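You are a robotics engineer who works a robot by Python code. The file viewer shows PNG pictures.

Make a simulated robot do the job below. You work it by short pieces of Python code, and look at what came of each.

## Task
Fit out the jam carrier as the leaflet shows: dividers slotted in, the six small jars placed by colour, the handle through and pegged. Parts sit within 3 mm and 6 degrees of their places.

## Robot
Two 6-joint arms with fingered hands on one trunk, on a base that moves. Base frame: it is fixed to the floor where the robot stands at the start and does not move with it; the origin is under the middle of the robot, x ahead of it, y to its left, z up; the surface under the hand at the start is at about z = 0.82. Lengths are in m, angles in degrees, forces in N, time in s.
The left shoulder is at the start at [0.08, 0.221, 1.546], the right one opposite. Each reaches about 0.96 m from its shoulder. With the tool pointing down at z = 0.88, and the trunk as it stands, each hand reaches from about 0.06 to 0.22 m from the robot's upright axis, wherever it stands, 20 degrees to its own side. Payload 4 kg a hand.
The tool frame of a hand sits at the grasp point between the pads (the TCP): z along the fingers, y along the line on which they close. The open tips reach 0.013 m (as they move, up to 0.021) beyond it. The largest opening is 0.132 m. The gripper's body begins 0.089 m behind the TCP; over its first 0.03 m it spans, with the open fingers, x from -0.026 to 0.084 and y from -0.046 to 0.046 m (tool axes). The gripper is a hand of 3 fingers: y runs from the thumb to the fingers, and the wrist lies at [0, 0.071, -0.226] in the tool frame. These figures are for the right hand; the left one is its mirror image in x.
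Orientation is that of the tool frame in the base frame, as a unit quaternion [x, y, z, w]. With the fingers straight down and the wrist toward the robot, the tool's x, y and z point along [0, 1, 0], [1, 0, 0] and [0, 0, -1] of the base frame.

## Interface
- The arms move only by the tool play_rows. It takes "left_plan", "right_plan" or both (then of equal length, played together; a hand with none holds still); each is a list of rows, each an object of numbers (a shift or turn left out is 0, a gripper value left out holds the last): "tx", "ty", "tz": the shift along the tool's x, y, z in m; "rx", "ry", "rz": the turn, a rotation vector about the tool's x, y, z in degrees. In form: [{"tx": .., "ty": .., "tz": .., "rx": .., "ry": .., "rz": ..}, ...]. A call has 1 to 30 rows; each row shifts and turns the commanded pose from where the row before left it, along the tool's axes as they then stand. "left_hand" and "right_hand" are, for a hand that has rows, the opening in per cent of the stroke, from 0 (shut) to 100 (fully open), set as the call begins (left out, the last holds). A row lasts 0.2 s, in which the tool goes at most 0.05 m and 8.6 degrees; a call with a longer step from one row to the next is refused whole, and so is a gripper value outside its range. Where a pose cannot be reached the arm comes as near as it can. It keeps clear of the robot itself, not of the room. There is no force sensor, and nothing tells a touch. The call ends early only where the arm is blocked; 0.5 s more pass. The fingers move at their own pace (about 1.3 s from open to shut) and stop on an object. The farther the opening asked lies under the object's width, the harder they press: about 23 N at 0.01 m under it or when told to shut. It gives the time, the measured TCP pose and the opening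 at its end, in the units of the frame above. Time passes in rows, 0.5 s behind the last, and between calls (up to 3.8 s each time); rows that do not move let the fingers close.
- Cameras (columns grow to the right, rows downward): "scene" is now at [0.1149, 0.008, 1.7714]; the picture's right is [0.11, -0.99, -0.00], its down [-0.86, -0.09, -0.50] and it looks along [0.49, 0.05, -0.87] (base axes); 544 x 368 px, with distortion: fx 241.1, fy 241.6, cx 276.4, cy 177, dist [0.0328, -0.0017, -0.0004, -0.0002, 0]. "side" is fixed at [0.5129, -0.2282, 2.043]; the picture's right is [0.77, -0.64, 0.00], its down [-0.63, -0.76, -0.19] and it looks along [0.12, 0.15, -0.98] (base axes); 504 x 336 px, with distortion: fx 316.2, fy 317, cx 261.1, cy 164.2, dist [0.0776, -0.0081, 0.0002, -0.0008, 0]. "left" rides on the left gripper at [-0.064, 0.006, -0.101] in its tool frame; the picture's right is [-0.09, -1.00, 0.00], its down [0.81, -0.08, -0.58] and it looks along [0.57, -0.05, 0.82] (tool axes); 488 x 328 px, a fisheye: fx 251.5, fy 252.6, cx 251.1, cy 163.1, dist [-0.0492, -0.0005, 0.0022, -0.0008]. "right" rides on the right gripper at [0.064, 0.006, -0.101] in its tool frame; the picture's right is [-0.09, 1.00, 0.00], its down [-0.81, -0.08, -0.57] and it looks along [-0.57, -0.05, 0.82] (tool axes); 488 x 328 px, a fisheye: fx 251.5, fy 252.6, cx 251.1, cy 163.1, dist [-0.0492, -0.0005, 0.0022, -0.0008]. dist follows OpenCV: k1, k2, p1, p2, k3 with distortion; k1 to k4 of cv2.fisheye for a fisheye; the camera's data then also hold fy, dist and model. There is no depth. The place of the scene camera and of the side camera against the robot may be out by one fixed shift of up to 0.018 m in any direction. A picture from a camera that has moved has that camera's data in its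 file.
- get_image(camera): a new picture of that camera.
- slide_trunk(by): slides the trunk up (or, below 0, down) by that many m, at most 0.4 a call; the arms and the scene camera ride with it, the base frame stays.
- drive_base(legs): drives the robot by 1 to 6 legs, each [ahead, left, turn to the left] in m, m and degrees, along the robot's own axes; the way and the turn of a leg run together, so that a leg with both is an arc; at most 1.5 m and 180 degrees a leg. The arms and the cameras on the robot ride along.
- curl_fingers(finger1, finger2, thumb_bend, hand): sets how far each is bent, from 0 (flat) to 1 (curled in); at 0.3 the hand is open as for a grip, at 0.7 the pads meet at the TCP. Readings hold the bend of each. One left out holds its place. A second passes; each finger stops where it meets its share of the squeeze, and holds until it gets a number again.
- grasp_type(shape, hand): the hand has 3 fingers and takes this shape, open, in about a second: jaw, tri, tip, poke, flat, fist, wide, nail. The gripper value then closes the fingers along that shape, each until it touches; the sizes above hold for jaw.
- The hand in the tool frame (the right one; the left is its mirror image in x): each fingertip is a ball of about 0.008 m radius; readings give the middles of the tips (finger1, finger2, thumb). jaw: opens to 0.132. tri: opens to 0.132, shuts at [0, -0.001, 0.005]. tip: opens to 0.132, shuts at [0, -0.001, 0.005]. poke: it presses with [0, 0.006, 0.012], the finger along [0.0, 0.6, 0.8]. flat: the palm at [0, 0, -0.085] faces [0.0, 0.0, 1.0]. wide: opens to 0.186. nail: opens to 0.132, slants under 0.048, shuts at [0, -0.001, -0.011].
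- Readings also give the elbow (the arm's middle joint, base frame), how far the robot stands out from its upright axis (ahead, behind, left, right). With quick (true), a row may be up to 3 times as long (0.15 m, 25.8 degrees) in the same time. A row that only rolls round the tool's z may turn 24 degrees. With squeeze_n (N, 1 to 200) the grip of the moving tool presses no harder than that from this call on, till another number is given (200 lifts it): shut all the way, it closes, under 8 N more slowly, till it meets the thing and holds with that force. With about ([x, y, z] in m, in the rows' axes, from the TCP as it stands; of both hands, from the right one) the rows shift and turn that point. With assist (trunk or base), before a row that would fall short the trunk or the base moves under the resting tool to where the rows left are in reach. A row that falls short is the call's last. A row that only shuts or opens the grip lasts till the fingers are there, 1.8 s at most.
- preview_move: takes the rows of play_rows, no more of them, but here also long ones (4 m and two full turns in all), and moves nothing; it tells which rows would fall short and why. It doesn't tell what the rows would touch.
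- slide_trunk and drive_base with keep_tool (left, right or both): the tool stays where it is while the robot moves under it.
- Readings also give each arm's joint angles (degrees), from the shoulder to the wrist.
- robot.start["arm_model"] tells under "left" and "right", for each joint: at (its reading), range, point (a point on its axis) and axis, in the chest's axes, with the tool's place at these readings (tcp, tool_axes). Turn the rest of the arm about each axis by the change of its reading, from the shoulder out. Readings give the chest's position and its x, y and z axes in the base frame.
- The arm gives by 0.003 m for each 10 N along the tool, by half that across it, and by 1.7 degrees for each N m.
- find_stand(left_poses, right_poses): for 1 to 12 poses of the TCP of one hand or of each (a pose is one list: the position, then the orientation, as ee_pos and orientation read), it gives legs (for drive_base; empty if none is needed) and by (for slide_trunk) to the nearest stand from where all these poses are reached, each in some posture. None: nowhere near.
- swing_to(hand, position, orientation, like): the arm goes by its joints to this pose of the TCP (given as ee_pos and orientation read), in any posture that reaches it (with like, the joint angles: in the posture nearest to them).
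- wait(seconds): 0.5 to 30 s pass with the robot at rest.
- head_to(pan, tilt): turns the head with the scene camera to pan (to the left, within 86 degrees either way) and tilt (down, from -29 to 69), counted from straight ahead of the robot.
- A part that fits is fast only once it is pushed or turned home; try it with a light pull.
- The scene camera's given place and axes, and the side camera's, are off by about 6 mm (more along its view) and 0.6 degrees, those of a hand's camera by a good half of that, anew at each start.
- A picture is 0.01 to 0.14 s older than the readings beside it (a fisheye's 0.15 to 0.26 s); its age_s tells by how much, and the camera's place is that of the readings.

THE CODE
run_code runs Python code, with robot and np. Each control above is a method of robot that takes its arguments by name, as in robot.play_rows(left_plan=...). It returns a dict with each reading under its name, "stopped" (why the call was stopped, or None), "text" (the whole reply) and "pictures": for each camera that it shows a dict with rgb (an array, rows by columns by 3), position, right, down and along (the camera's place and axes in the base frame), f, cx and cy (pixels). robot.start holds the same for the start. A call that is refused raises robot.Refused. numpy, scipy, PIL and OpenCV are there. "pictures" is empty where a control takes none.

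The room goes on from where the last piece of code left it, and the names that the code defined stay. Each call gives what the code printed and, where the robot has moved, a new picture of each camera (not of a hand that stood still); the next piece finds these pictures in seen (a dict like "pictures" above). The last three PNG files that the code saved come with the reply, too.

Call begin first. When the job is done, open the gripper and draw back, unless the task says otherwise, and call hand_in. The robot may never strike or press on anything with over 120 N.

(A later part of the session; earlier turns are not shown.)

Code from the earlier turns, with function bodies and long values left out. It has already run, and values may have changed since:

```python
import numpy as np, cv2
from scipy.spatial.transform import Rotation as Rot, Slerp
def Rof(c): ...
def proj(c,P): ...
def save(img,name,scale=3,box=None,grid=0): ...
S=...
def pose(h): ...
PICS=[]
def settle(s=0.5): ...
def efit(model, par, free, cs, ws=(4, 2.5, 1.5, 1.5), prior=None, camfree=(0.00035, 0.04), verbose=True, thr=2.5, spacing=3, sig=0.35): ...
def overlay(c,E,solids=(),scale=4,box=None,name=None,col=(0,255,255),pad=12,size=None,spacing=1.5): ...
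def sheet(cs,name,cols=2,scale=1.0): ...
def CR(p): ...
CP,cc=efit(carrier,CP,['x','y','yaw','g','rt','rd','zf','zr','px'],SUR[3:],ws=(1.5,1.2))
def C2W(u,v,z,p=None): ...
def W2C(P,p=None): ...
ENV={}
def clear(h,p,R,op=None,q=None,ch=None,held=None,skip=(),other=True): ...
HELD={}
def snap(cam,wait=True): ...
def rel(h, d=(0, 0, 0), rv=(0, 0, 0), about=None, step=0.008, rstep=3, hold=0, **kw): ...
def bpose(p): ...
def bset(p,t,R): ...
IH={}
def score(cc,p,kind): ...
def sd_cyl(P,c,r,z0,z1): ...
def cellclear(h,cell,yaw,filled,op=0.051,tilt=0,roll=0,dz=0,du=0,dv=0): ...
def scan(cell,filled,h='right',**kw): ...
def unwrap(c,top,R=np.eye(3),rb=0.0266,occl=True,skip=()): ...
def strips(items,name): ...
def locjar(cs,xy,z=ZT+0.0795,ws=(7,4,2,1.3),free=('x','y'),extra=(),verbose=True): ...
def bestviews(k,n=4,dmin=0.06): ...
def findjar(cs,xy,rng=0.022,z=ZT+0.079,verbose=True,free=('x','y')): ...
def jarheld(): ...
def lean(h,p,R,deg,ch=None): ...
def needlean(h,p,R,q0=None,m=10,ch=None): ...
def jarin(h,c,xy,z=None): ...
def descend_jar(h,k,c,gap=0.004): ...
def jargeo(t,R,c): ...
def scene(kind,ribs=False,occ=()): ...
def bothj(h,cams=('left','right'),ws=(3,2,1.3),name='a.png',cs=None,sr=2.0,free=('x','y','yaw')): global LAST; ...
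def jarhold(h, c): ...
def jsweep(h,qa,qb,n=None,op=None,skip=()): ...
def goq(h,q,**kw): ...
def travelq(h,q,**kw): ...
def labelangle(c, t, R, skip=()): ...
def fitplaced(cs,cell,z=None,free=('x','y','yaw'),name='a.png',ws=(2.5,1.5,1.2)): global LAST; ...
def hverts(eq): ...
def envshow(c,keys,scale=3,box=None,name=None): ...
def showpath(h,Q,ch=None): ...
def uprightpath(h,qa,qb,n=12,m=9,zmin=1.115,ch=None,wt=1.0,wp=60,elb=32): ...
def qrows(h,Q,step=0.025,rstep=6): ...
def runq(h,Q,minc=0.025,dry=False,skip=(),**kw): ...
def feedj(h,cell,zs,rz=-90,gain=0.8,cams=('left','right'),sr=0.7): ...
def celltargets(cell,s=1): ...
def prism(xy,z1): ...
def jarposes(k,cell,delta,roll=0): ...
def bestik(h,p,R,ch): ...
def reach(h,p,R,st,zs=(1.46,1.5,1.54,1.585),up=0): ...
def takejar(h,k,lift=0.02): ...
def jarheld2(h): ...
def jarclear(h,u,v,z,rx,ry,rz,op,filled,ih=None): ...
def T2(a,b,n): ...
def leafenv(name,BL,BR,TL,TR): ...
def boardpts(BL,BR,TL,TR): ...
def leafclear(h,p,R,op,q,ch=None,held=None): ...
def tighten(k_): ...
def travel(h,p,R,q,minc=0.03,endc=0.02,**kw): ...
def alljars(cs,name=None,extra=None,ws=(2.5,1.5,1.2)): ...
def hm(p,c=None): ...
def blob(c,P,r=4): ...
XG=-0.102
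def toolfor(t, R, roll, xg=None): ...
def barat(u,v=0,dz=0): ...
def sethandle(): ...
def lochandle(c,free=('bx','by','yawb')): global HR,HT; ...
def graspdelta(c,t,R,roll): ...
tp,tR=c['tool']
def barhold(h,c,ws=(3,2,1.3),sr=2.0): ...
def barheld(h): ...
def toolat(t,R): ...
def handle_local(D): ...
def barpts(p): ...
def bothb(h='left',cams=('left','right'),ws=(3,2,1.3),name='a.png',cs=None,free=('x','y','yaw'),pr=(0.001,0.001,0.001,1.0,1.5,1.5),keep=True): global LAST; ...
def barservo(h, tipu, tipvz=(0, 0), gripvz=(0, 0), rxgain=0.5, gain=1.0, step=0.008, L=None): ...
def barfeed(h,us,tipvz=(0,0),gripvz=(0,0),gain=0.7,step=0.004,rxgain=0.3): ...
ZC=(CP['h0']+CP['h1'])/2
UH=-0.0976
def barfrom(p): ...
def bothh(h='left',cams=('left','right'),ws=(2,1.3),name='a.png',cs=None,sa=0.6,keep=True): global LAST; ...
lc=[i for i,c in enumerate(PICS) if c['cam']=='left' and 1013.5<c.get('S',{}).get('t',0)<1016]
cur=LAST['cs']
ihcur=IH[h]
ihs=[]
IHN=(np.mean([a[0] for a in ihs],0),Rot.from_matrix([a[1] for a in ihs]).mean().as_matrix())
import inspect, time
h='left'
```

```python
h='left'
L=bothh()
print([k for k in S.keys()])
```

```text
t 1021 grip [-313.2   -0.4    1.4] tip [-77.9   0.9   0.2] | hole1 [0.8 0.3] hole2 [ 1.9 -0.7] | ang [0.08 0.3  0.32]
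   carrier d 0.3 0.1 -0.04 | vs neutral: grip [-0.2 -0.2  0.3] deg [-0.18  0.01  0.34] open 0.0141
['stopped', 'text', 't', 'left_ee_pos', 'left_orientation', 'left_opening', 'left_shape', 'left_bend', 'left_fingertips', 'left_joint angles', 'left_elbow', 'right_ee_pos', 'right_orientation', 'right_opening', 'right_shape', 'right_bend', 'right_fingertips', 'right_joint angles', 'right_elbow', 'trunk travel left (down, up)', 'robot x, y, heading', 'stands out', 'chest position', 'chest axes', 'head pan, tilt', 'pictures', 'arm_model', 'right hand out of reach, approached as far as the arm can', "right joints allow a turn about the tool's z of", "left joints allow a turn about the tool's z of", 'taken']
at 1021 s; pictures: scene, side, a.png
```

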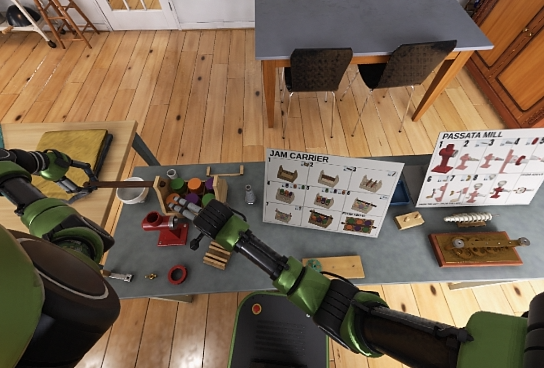

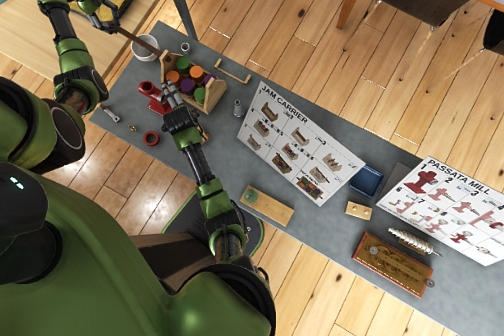

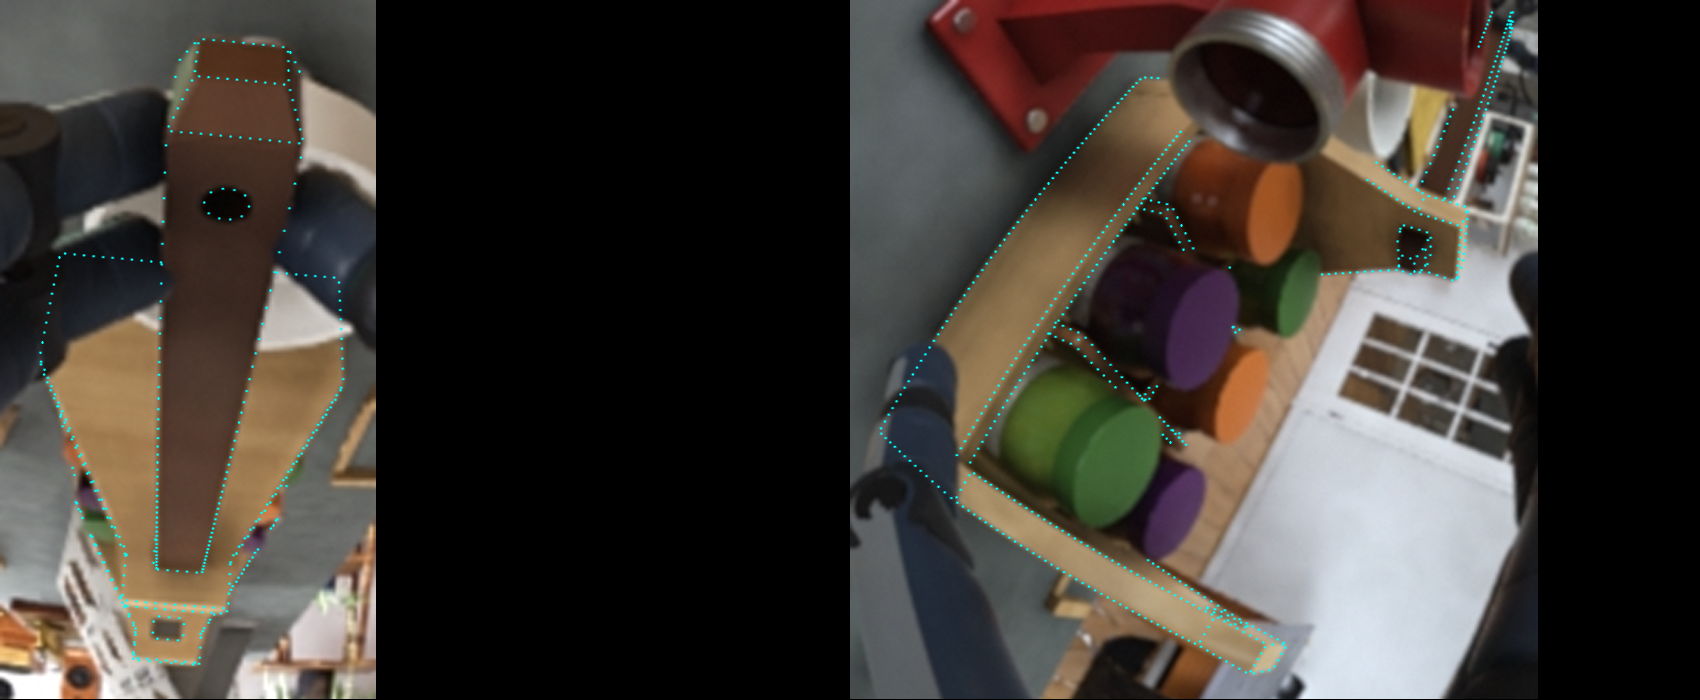

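```python
def feedh(du,dv=0,dz=0,rv=(0,0,0),step=0.004):
    Rc=CR(CP); p0,R0=pose(h)
    # turn about the point where the bar passes hole 1
    ab=C2W(-0.0976,0,ZC)
    r=rel(h,Rc@np.array([du,dv,dz])/1000,Rc@np.array(rv,float),about=ab,step=step)
    return bothh()
L=feedh(20,-0.2,0)
```

```text
t 1023 grip [-293.7   -1.2    1. ] tip [-58.4   0.8  -0.2] | hole1 [ 0.4 -0. ] hole2 [ 2. -1.] | ang [0.04 0.31 0.48]
   carrier d 0.2 -0.1 -0.14 | vs neutral: grip [-0.4 -0.1  0.4] deg [-0.2   0.01  0.42] open 0.0141
at 1023 s; pictures: scene, left, side, a.png
```

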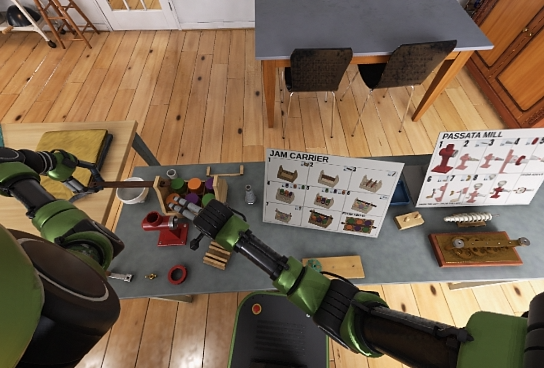

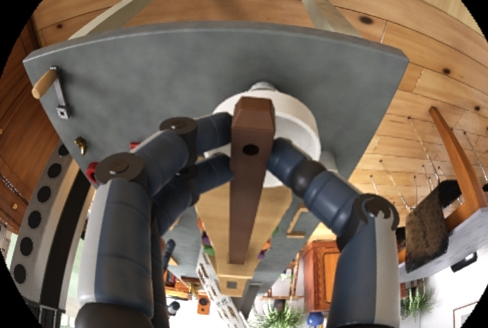

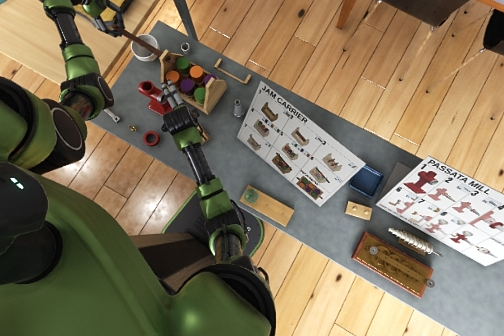

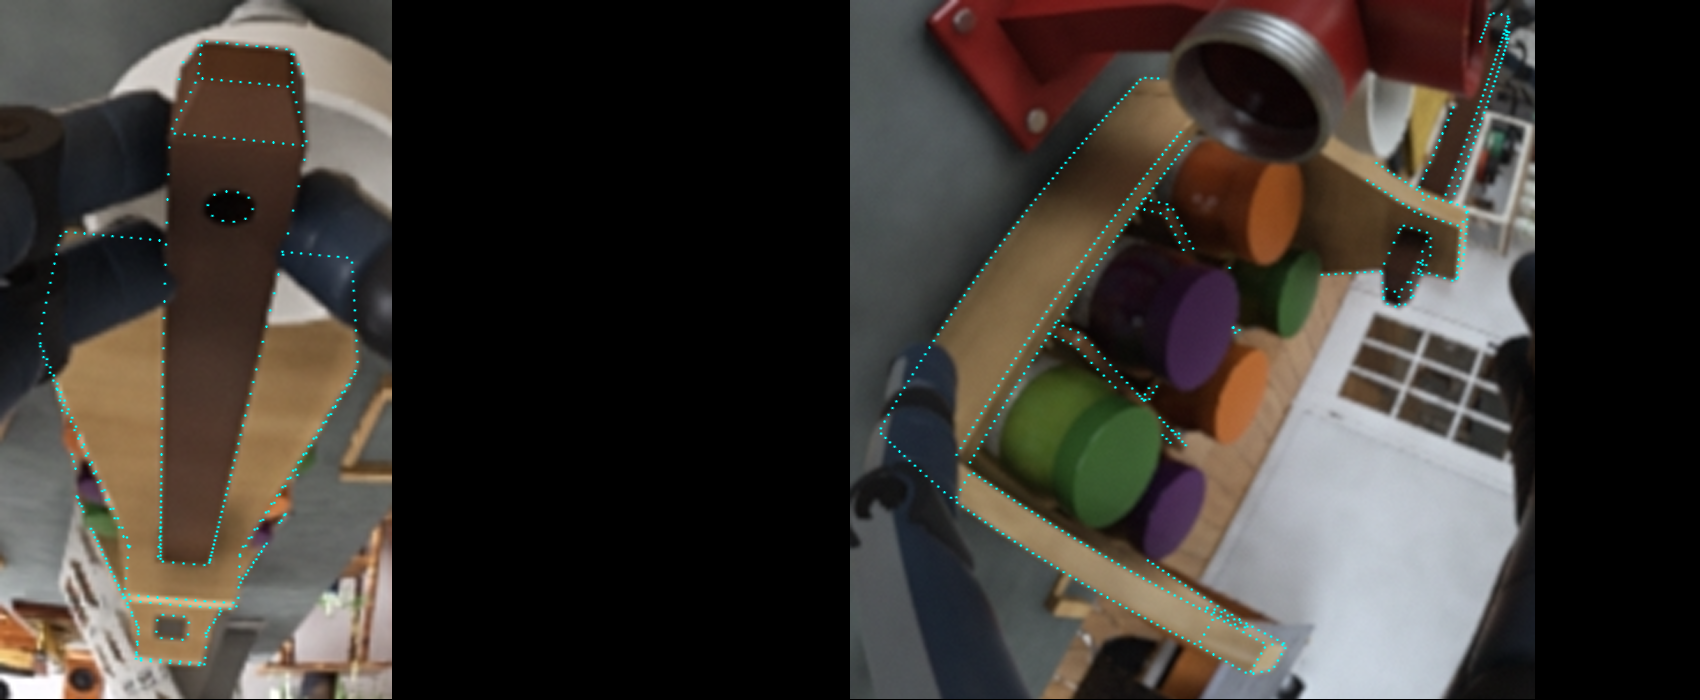

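```python
def okL(L):
    p=L['p']; return np.hypot(p['x']-CP['x'],p['y']-CP['y'])<0.0015 and abs(p['yaw']-CP['yaw'])<0.5
for i in range(3):
    a=LAST['a']; B=LAST['B']; u0=B['tip'][0]
    L=feedh(20,np.clip(-0.4*B['h1'][1],-0.3,0.3),np.clip(-0.4*B['h1'][2],-0.3,0.3),rv=(0,np.clip(-0.4*a[1],-0.15,0.15),np.clip(-0.4*a[2],-0.15,0.15)))
    if not okL(L) or abs(L['B']['tip'][0]-u0-20)>2.5: print('CHECK'); break
print(S['left_joint angles'])
```

```text
t 1025 grip [-273.    -0.7    0.2] tip [-37.6  -0.2  -0. ] | hole1 [-0.3  0. ] hole2 [ 0.  -0.1] | ang [0.08 0.04 0.11]
   carrier d 0.0 0.1 -0.04 | vs neutral: grip [-0.4 -0.2  0.5] deg [-0.08  0.2   0.64] open 0.0141
t 1028 grip [-253.4    0.5    0.9] tip [-18.   -0.1  -0.9] | hole1 [ 0.1 -0.3] hole2 [-0.4 -1.7] | ang [ 0.17  0.43 -0.15]
   carrier d 0.5 0.1 -0.15 | vs neutral: grip [-0.8 -0.1  0.9] deg [0.04 0.56 0.36] open 0.0143
t 1029 grip [-233.7    0.4    1.2] tip [ 1.7 -0.3 -0.9] | hole1 [ 0. -0.] hole2 [-0.5 -1.7] | ang [ 0.39  0.52 -0.17]
   carrier d 0.2 0.2 -0.08 | vs neutral: grip [-1.1 -0.1  1.1] deg [0.25 0.7  0.34] open 0.0143
[55.6, 24.3, 0.0, 77.7, 39.6, -86.1, 139.3]
at 1029 s; pictures: scene, left, side, a.png
```

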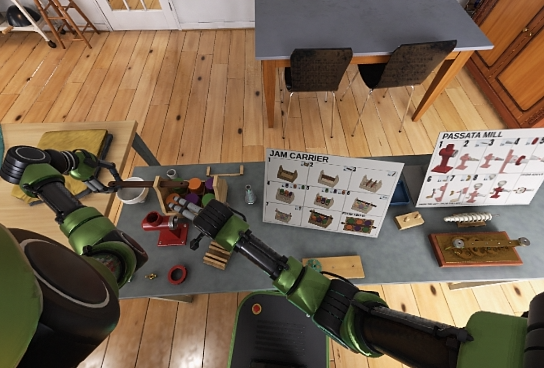

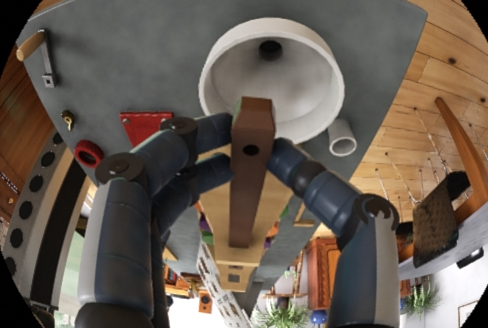

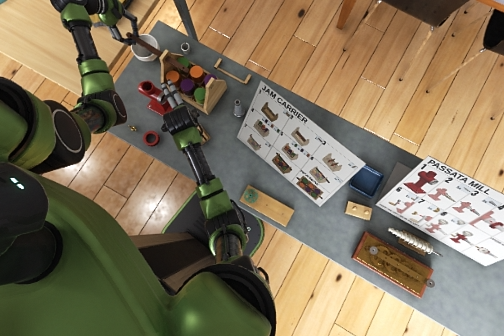

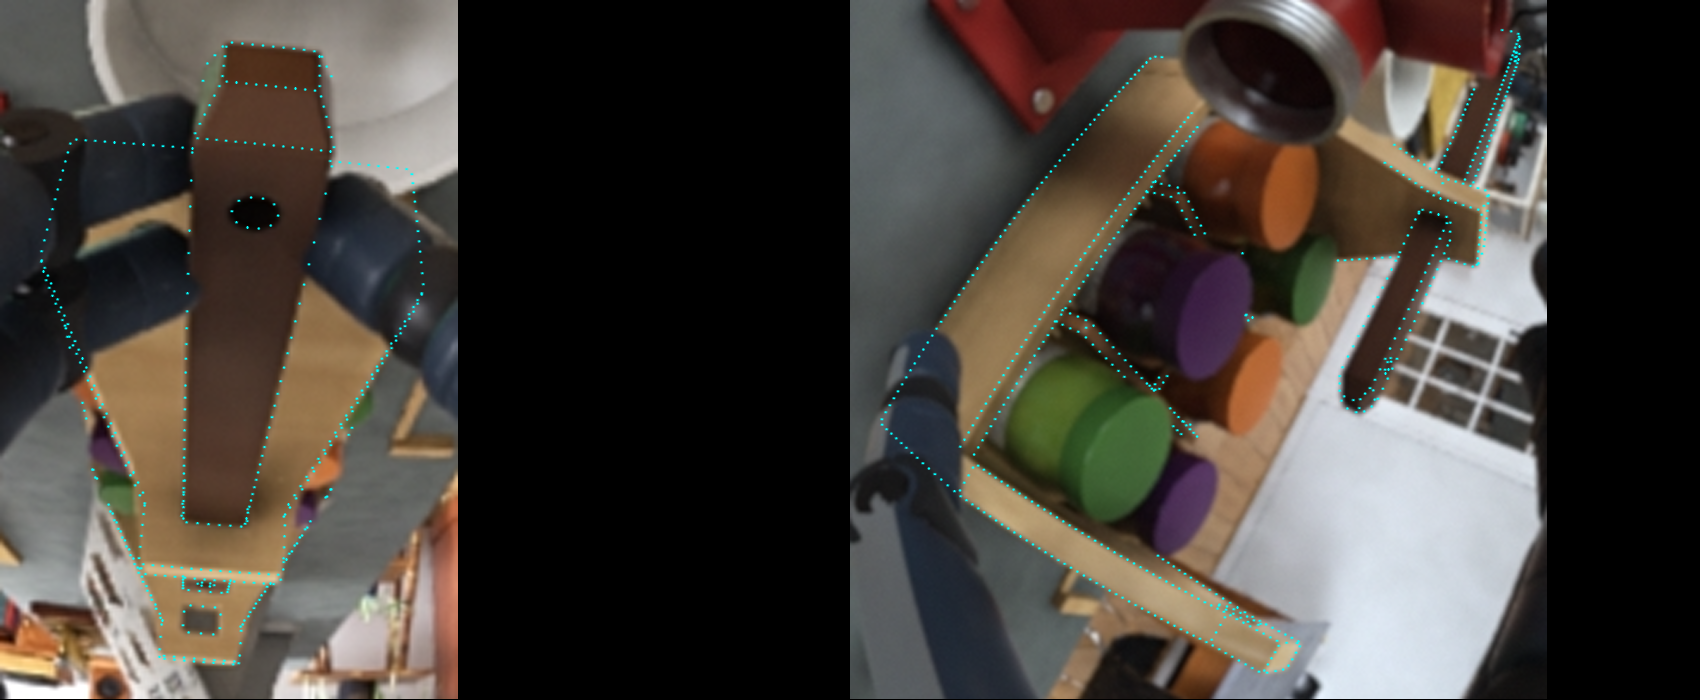

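```python
for i in range(4):
    a=LAST['a']; B=LAST['B']; u0=B['tip'][0]
    L=feedh(20,np.clip(-0.4*B['h1'][1],-0.3,0.3),np.clip(-0.4*B['h1'][2],-0.3,0.3),rv=(np.clip(-0.3*a[0],-0.2,0.2),np.clip(-0.4*a[1],-0.2,0.2),np.clip(-0.4*a[2],-0.15,0.15)))
    if not okL(L) or abs(L['B']['tip'][0]-u0-20)>2.5: print('CHECK'); break
print(S['left_joint angles'])
```

```text
t 1031 grip [-213.3    0.1    1.2] tip [22.1 -0.5 -1.4] | hole1 [-0.2 -0.1] hole2 [-0.6 -2.1] | ang [ 0.38  0.63 -0.13]
   carrier d 0.6 0.3 -0.06 | vs neutral: grip [-1.1 -0.1  1.1] deg [0.22 0.78 0.41] open 0.0143
t 1033 grip [-192.7   -0.    -0.2] tip [42.7 -0.6 -1.9] | hole1 [-0.3 -0.9] hole2 [-0.8 -2.2] | ang [ 0.23  0.41 -0.15]
   carrier d 0.1 0.2 0.01 | vs neutral: grip [-1.4 -0.1  1.5] deg [0.06 1.08 0.48] open 0.0143
t 1035 grip [-173.2    0.     0.3] tip [62.2 -1.1 -1.9] | hole1 [-0.3 -0.4] hole2 [-1.2 -2.2] | ang [ 0.19  0.54 -0.27]
   carrier d 0.3 0.3 0.12 | vs neutral: grip [-1.1  0.   1.2] deg [0.03 1.19 0.44] open 0.0143
t 1037 grip [-153.1    0.     0.4] tip [82.3  2.1 -0.5] | hole1 [0.5 0.2] hole2 [ 2.2 -0.5] | ang [-0.18  0.22  0.51]
   carrier d 0.5 0.5 0.11 | vs neutral: grip [-1.3 -0.8  1.4] deg [-0.13  1.28  0.71] open 0.0143
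[49.6, 15.2, 0.0, 90.7, 37.9, -85.6, 147.2]
at 1037 s; pictures: scene, left, side, a.png
```

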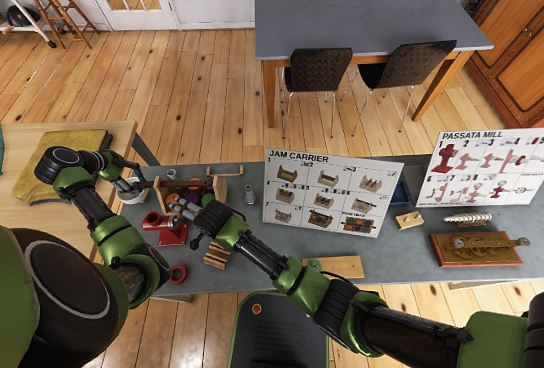

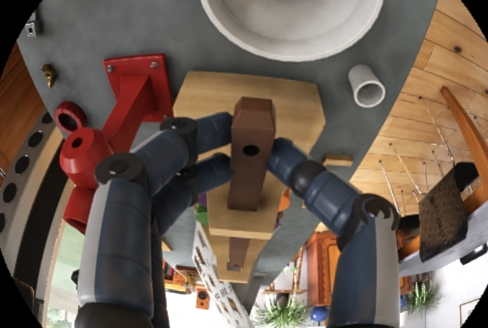

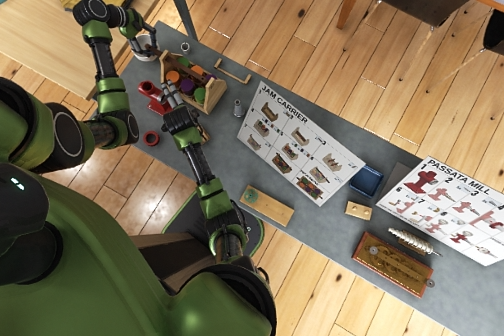

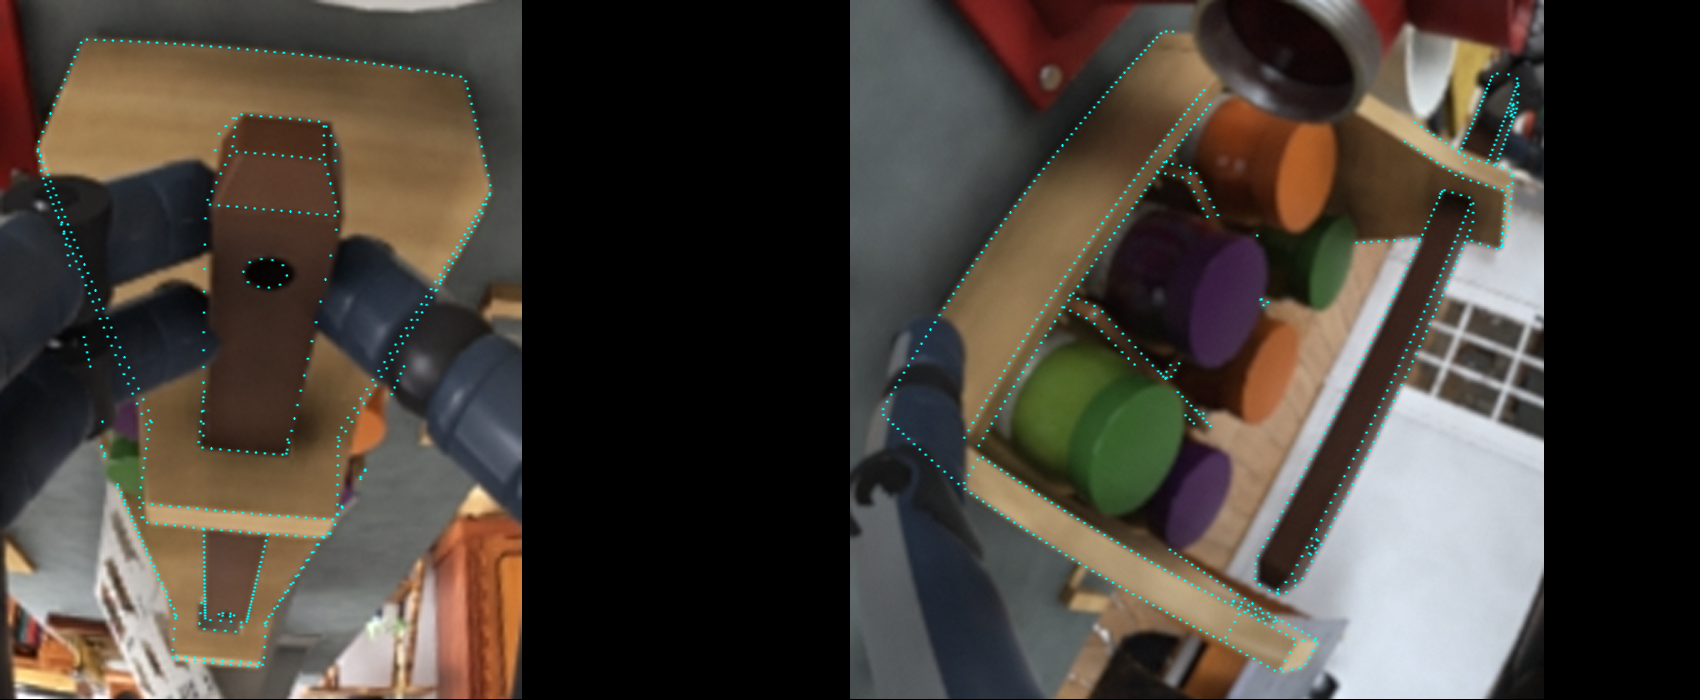

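```python
L=feedh(6,-0.3,0,rv=(0,-0.1,-0.4),step=0.002)
def zoomat(c,P,half=40,sc=8,geo=None):
    px=proj(c,np.array([P]))[0]; x0,y0=int(px[0])-half,int(px[1])-half
    from PIL import Image
    im=Image.fromarray(c['rgb']).crop((x0,y0,x0+2*half,y0+2*half)).resize((2*half*sc,2*half*sc),Image.BICUBIC)
    return im
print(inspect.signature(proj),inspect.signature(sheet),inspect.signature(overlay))
sheet([zoomat(c,C2W(0.0916,0,ZC),half=30 if c['cam']=='left' else 40,sc=10 if c['cam']=='left' else 8) for c in L['cc']],'b.png',2)
```

```text
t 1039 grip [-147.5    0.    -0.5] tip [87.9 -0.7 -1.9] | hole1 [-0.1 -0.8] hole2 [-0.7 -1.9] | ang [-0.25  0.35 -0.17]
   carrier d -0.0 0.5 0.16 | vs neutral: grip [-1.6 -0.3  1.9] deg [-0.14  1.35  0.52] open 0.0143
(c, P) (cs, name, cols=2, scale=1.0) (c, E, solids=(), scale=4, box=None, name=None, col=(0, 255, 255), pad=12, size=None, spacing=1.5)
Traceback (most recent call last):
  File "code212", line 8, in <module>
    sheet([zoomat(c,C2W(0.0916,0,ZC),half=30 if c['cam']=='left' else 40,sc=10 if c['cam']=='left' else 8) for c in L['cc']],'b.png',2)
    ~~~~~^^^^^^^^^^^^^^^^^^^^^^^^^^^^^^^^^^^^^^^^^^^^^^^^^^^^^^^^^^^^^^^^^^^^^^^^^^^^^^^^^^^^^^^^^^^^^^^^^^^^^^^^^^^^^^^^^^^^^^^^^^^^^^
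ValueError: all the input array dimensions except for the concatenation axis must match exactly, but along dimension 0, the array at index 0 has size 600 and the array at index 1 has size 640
at 1039 s; pictures: scene, left, side, a.png
```

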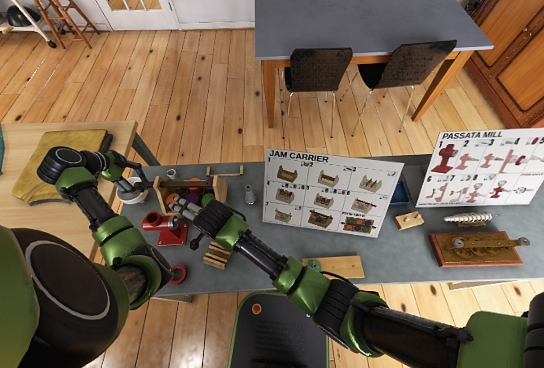

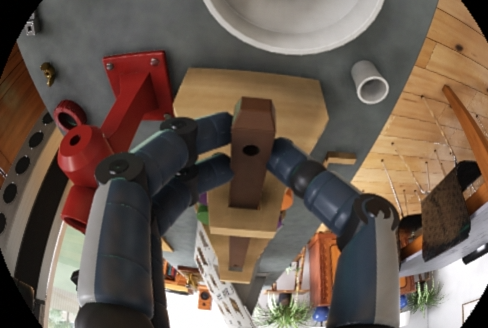

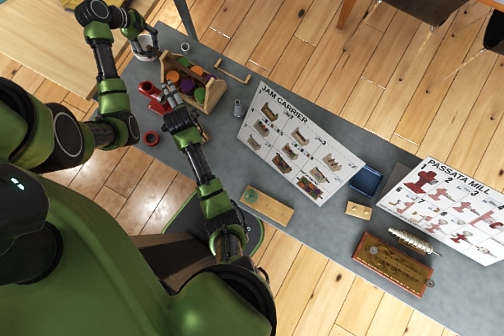

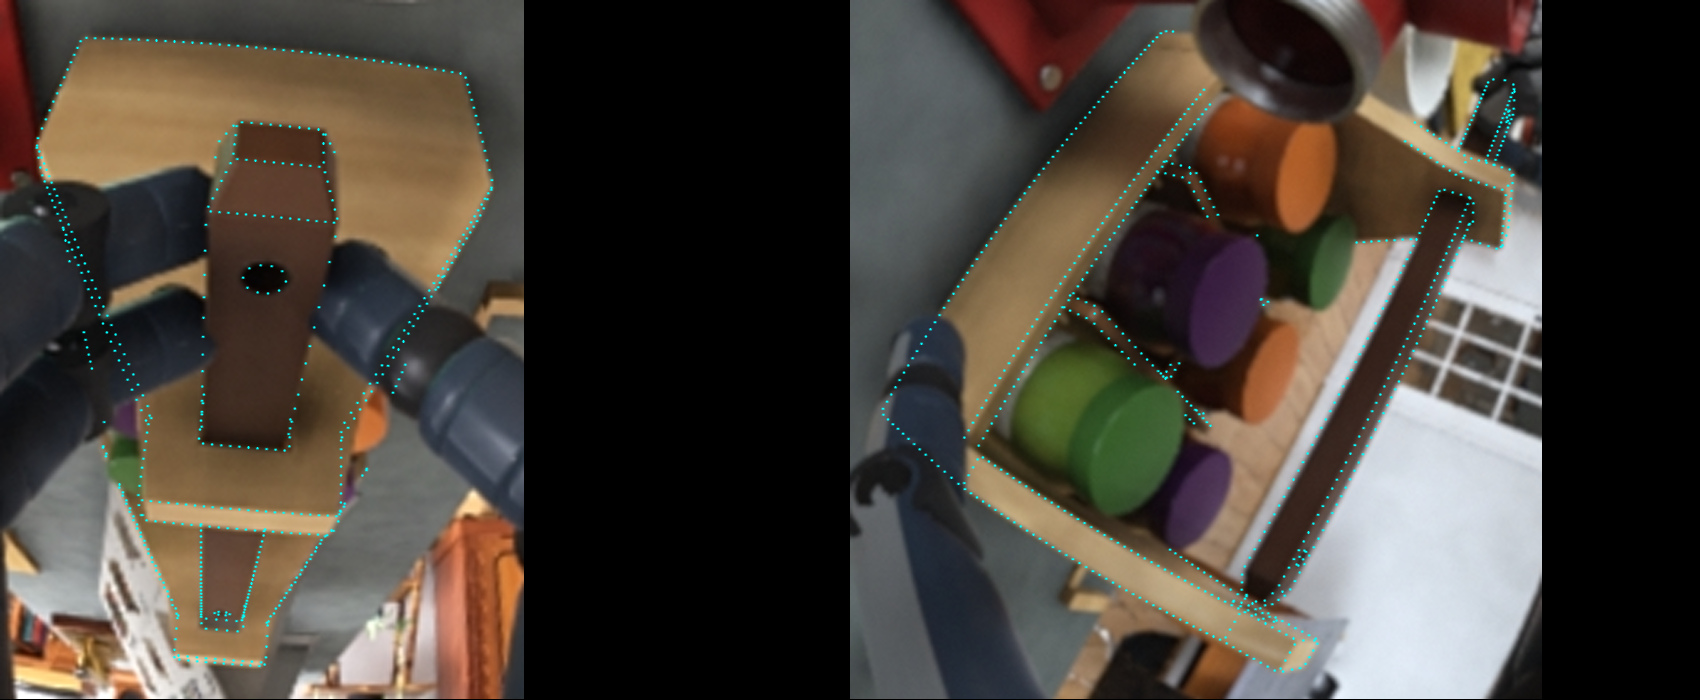

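```python
L=feedh(6,0,0.2,rv=(0,-0.35,0.05),step=0.002)
sheet([zoomat(c,C2W(0.0916,0,ZC),half=40,sc=8) for c in L['cc']],'b.png',2)
```

```text
t 1040 grip [-142.    -0.2   -0.5] tip [93.4 -1.2 -2.4] | hole1 [-0.4 -0.8] hole2 [-1.2 -2.4] | ang [-0.24  0.46 -0.25]
   carrier d -0.1 0.3 0.18 | vs neutral: grip [-1.5  0.   1.7] deg [-0.18  1.46  0.46] open 0.0143
at 1041 s; pictures: scene, left, side, a.png, b.png
```

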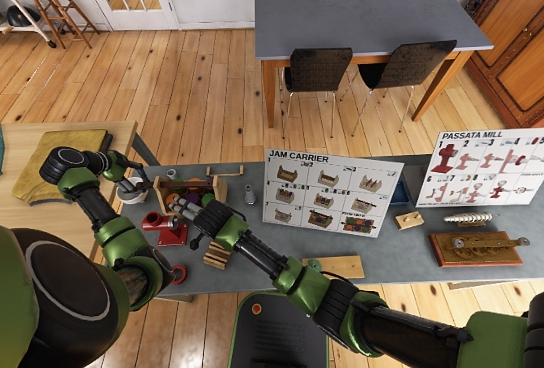

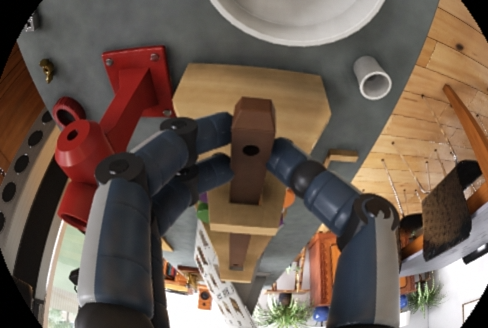

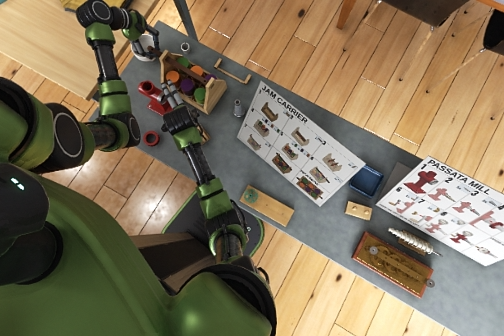

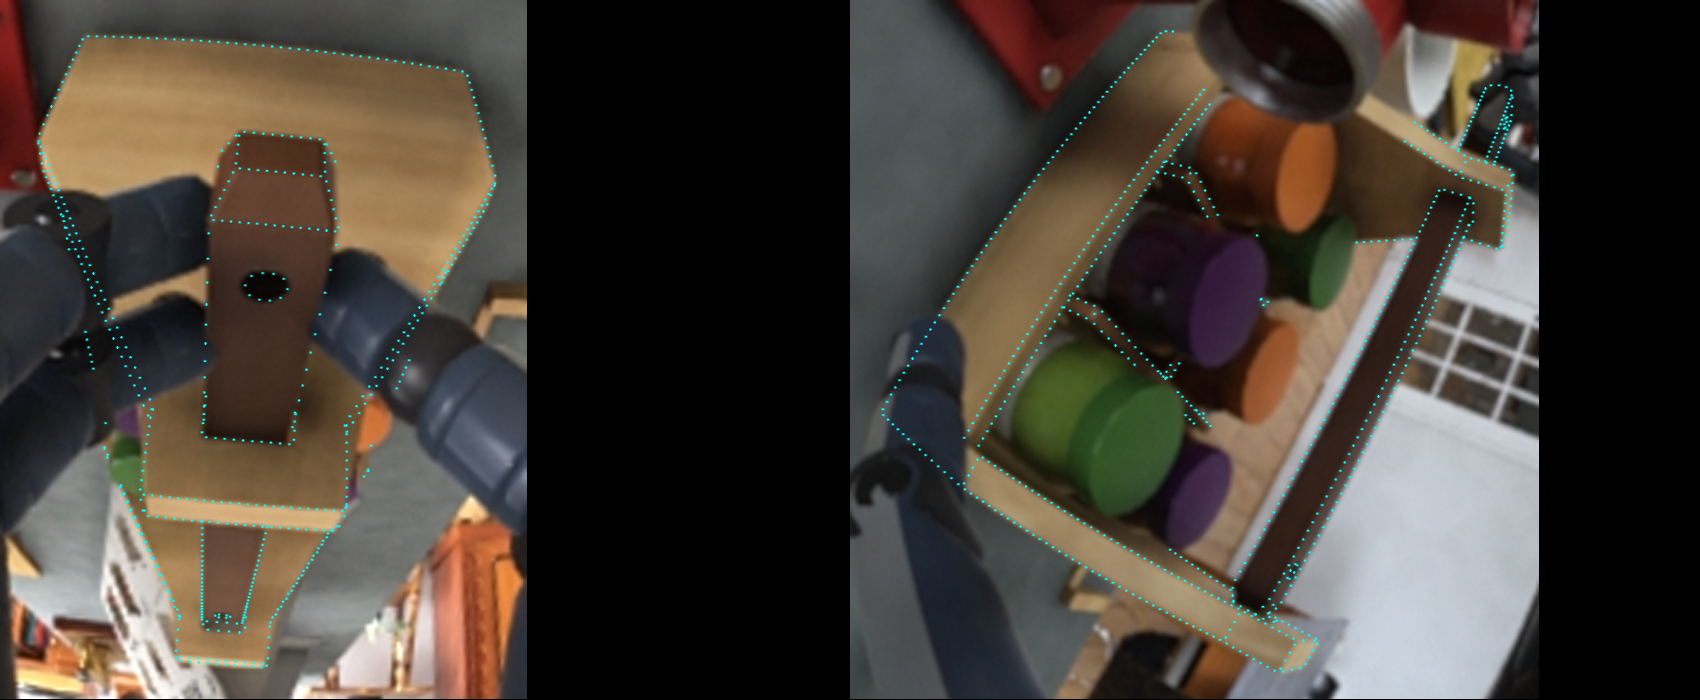

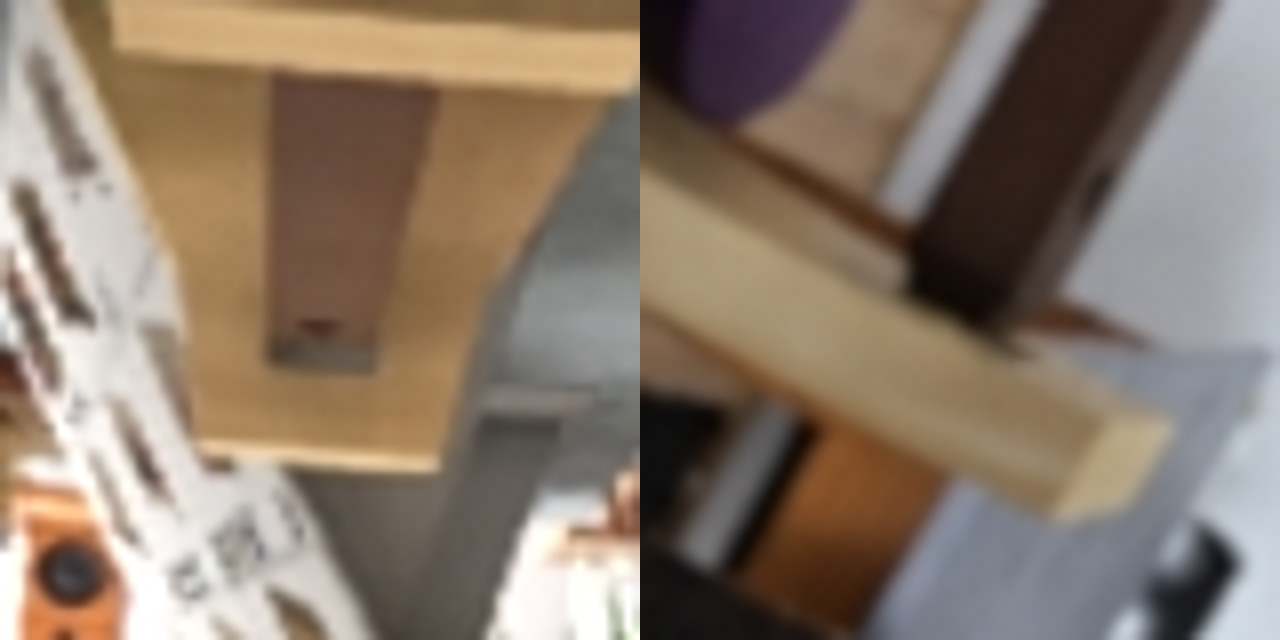

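```python
L=feedh(5,0,-0.4,rv=(0,-0.2,0.1),step=0.0015)
sheet([zoomat(c,C2W(0.0916,0,ZC),half=40,sc=8) for c in L['cc']],'b.png',2)
```

```text
t 1042 grip [-136.3    0.1   -0.7] tip [99.1 -1.1 -0.5] | hole1 [-0.1 -0.7] hole2 [-1.1 -0.5] | ang [-0.37 -0.05 -0.28]
   carrier d 0.1 0.5 0.18 | vs neutral: grip [-1.5 -0.1  1.7] deg [-0.25  1.41  0.5 ] open 0.0143
at 1042 s; pictures: scene, left, side, a.png, b.png
```

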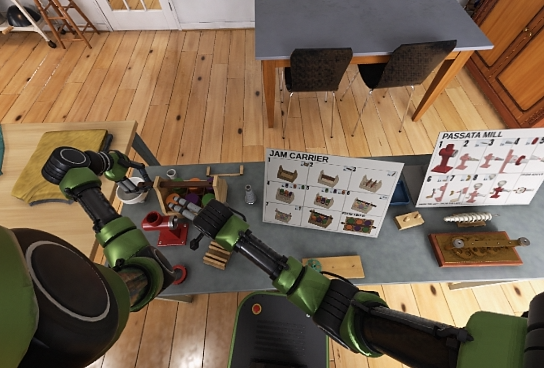

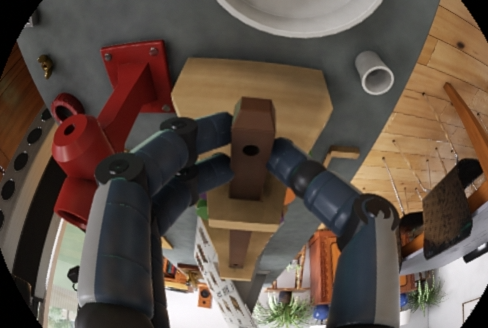

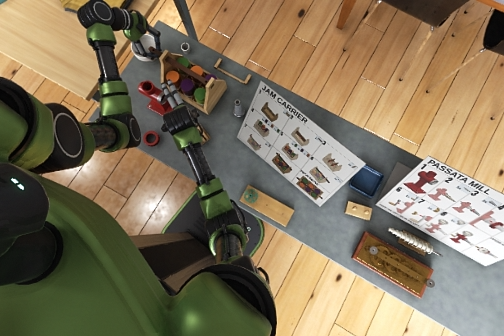

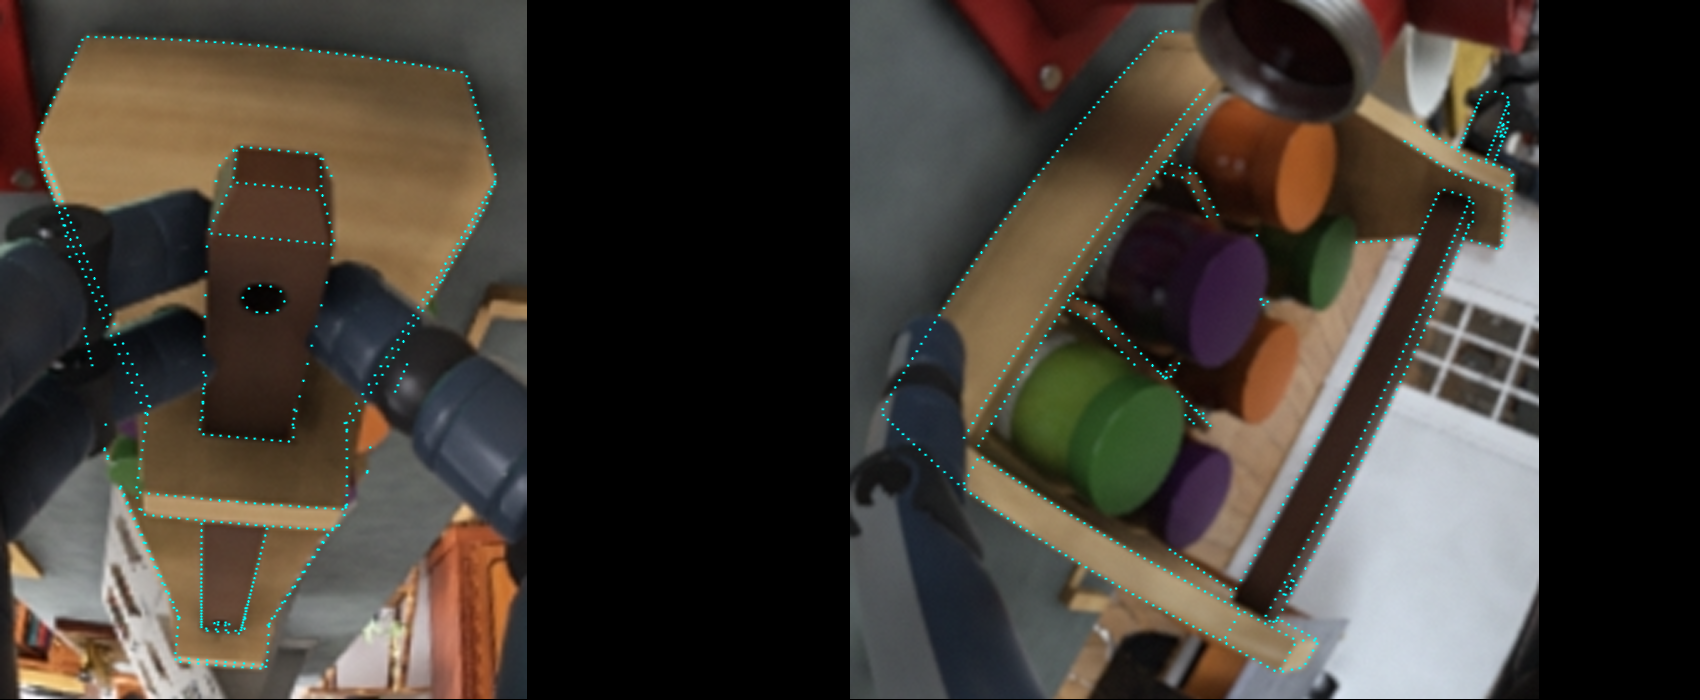

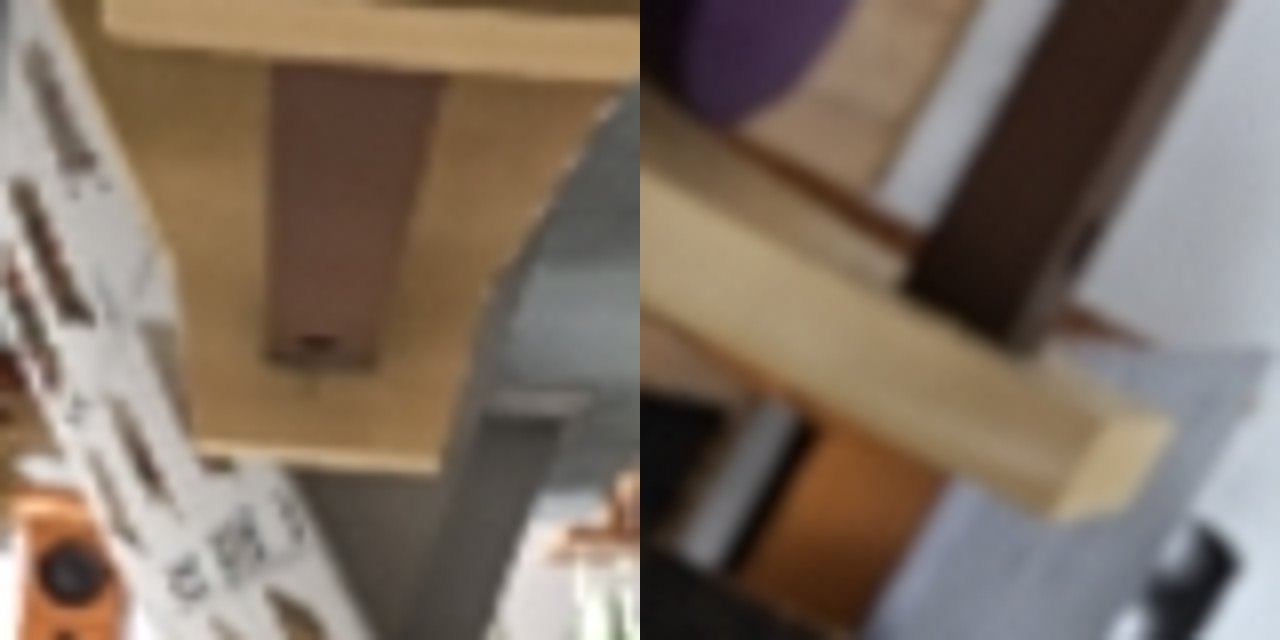

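```python
L=feedh(6,0,0.1,rv=(0.1,0,0.1),step=0.002)
sheet([zoomat(c,C2W(0.0916,0,ZC),half=40,sc=8) for c in L['cc']],'b.png',2)
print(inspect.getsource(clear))
tp,tR=pose(h); print(W2C(tp), (CR(CP).T@tR).round(3), S['left_fingertips'])
```

```text
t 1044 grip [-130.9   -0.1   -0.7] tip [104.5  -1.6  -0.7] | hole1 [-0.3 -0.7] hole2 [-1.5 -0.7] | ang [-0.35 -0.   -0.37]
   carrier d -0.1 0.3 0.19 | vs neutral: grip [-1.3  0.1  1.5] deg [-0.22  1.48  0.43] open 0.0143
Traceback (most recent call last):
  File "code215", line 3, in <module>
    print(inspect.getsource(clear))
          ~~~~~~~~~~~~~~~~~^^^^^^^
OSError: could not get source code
at 1044 s; pictures: scene, left, side, a.png, b.png
```

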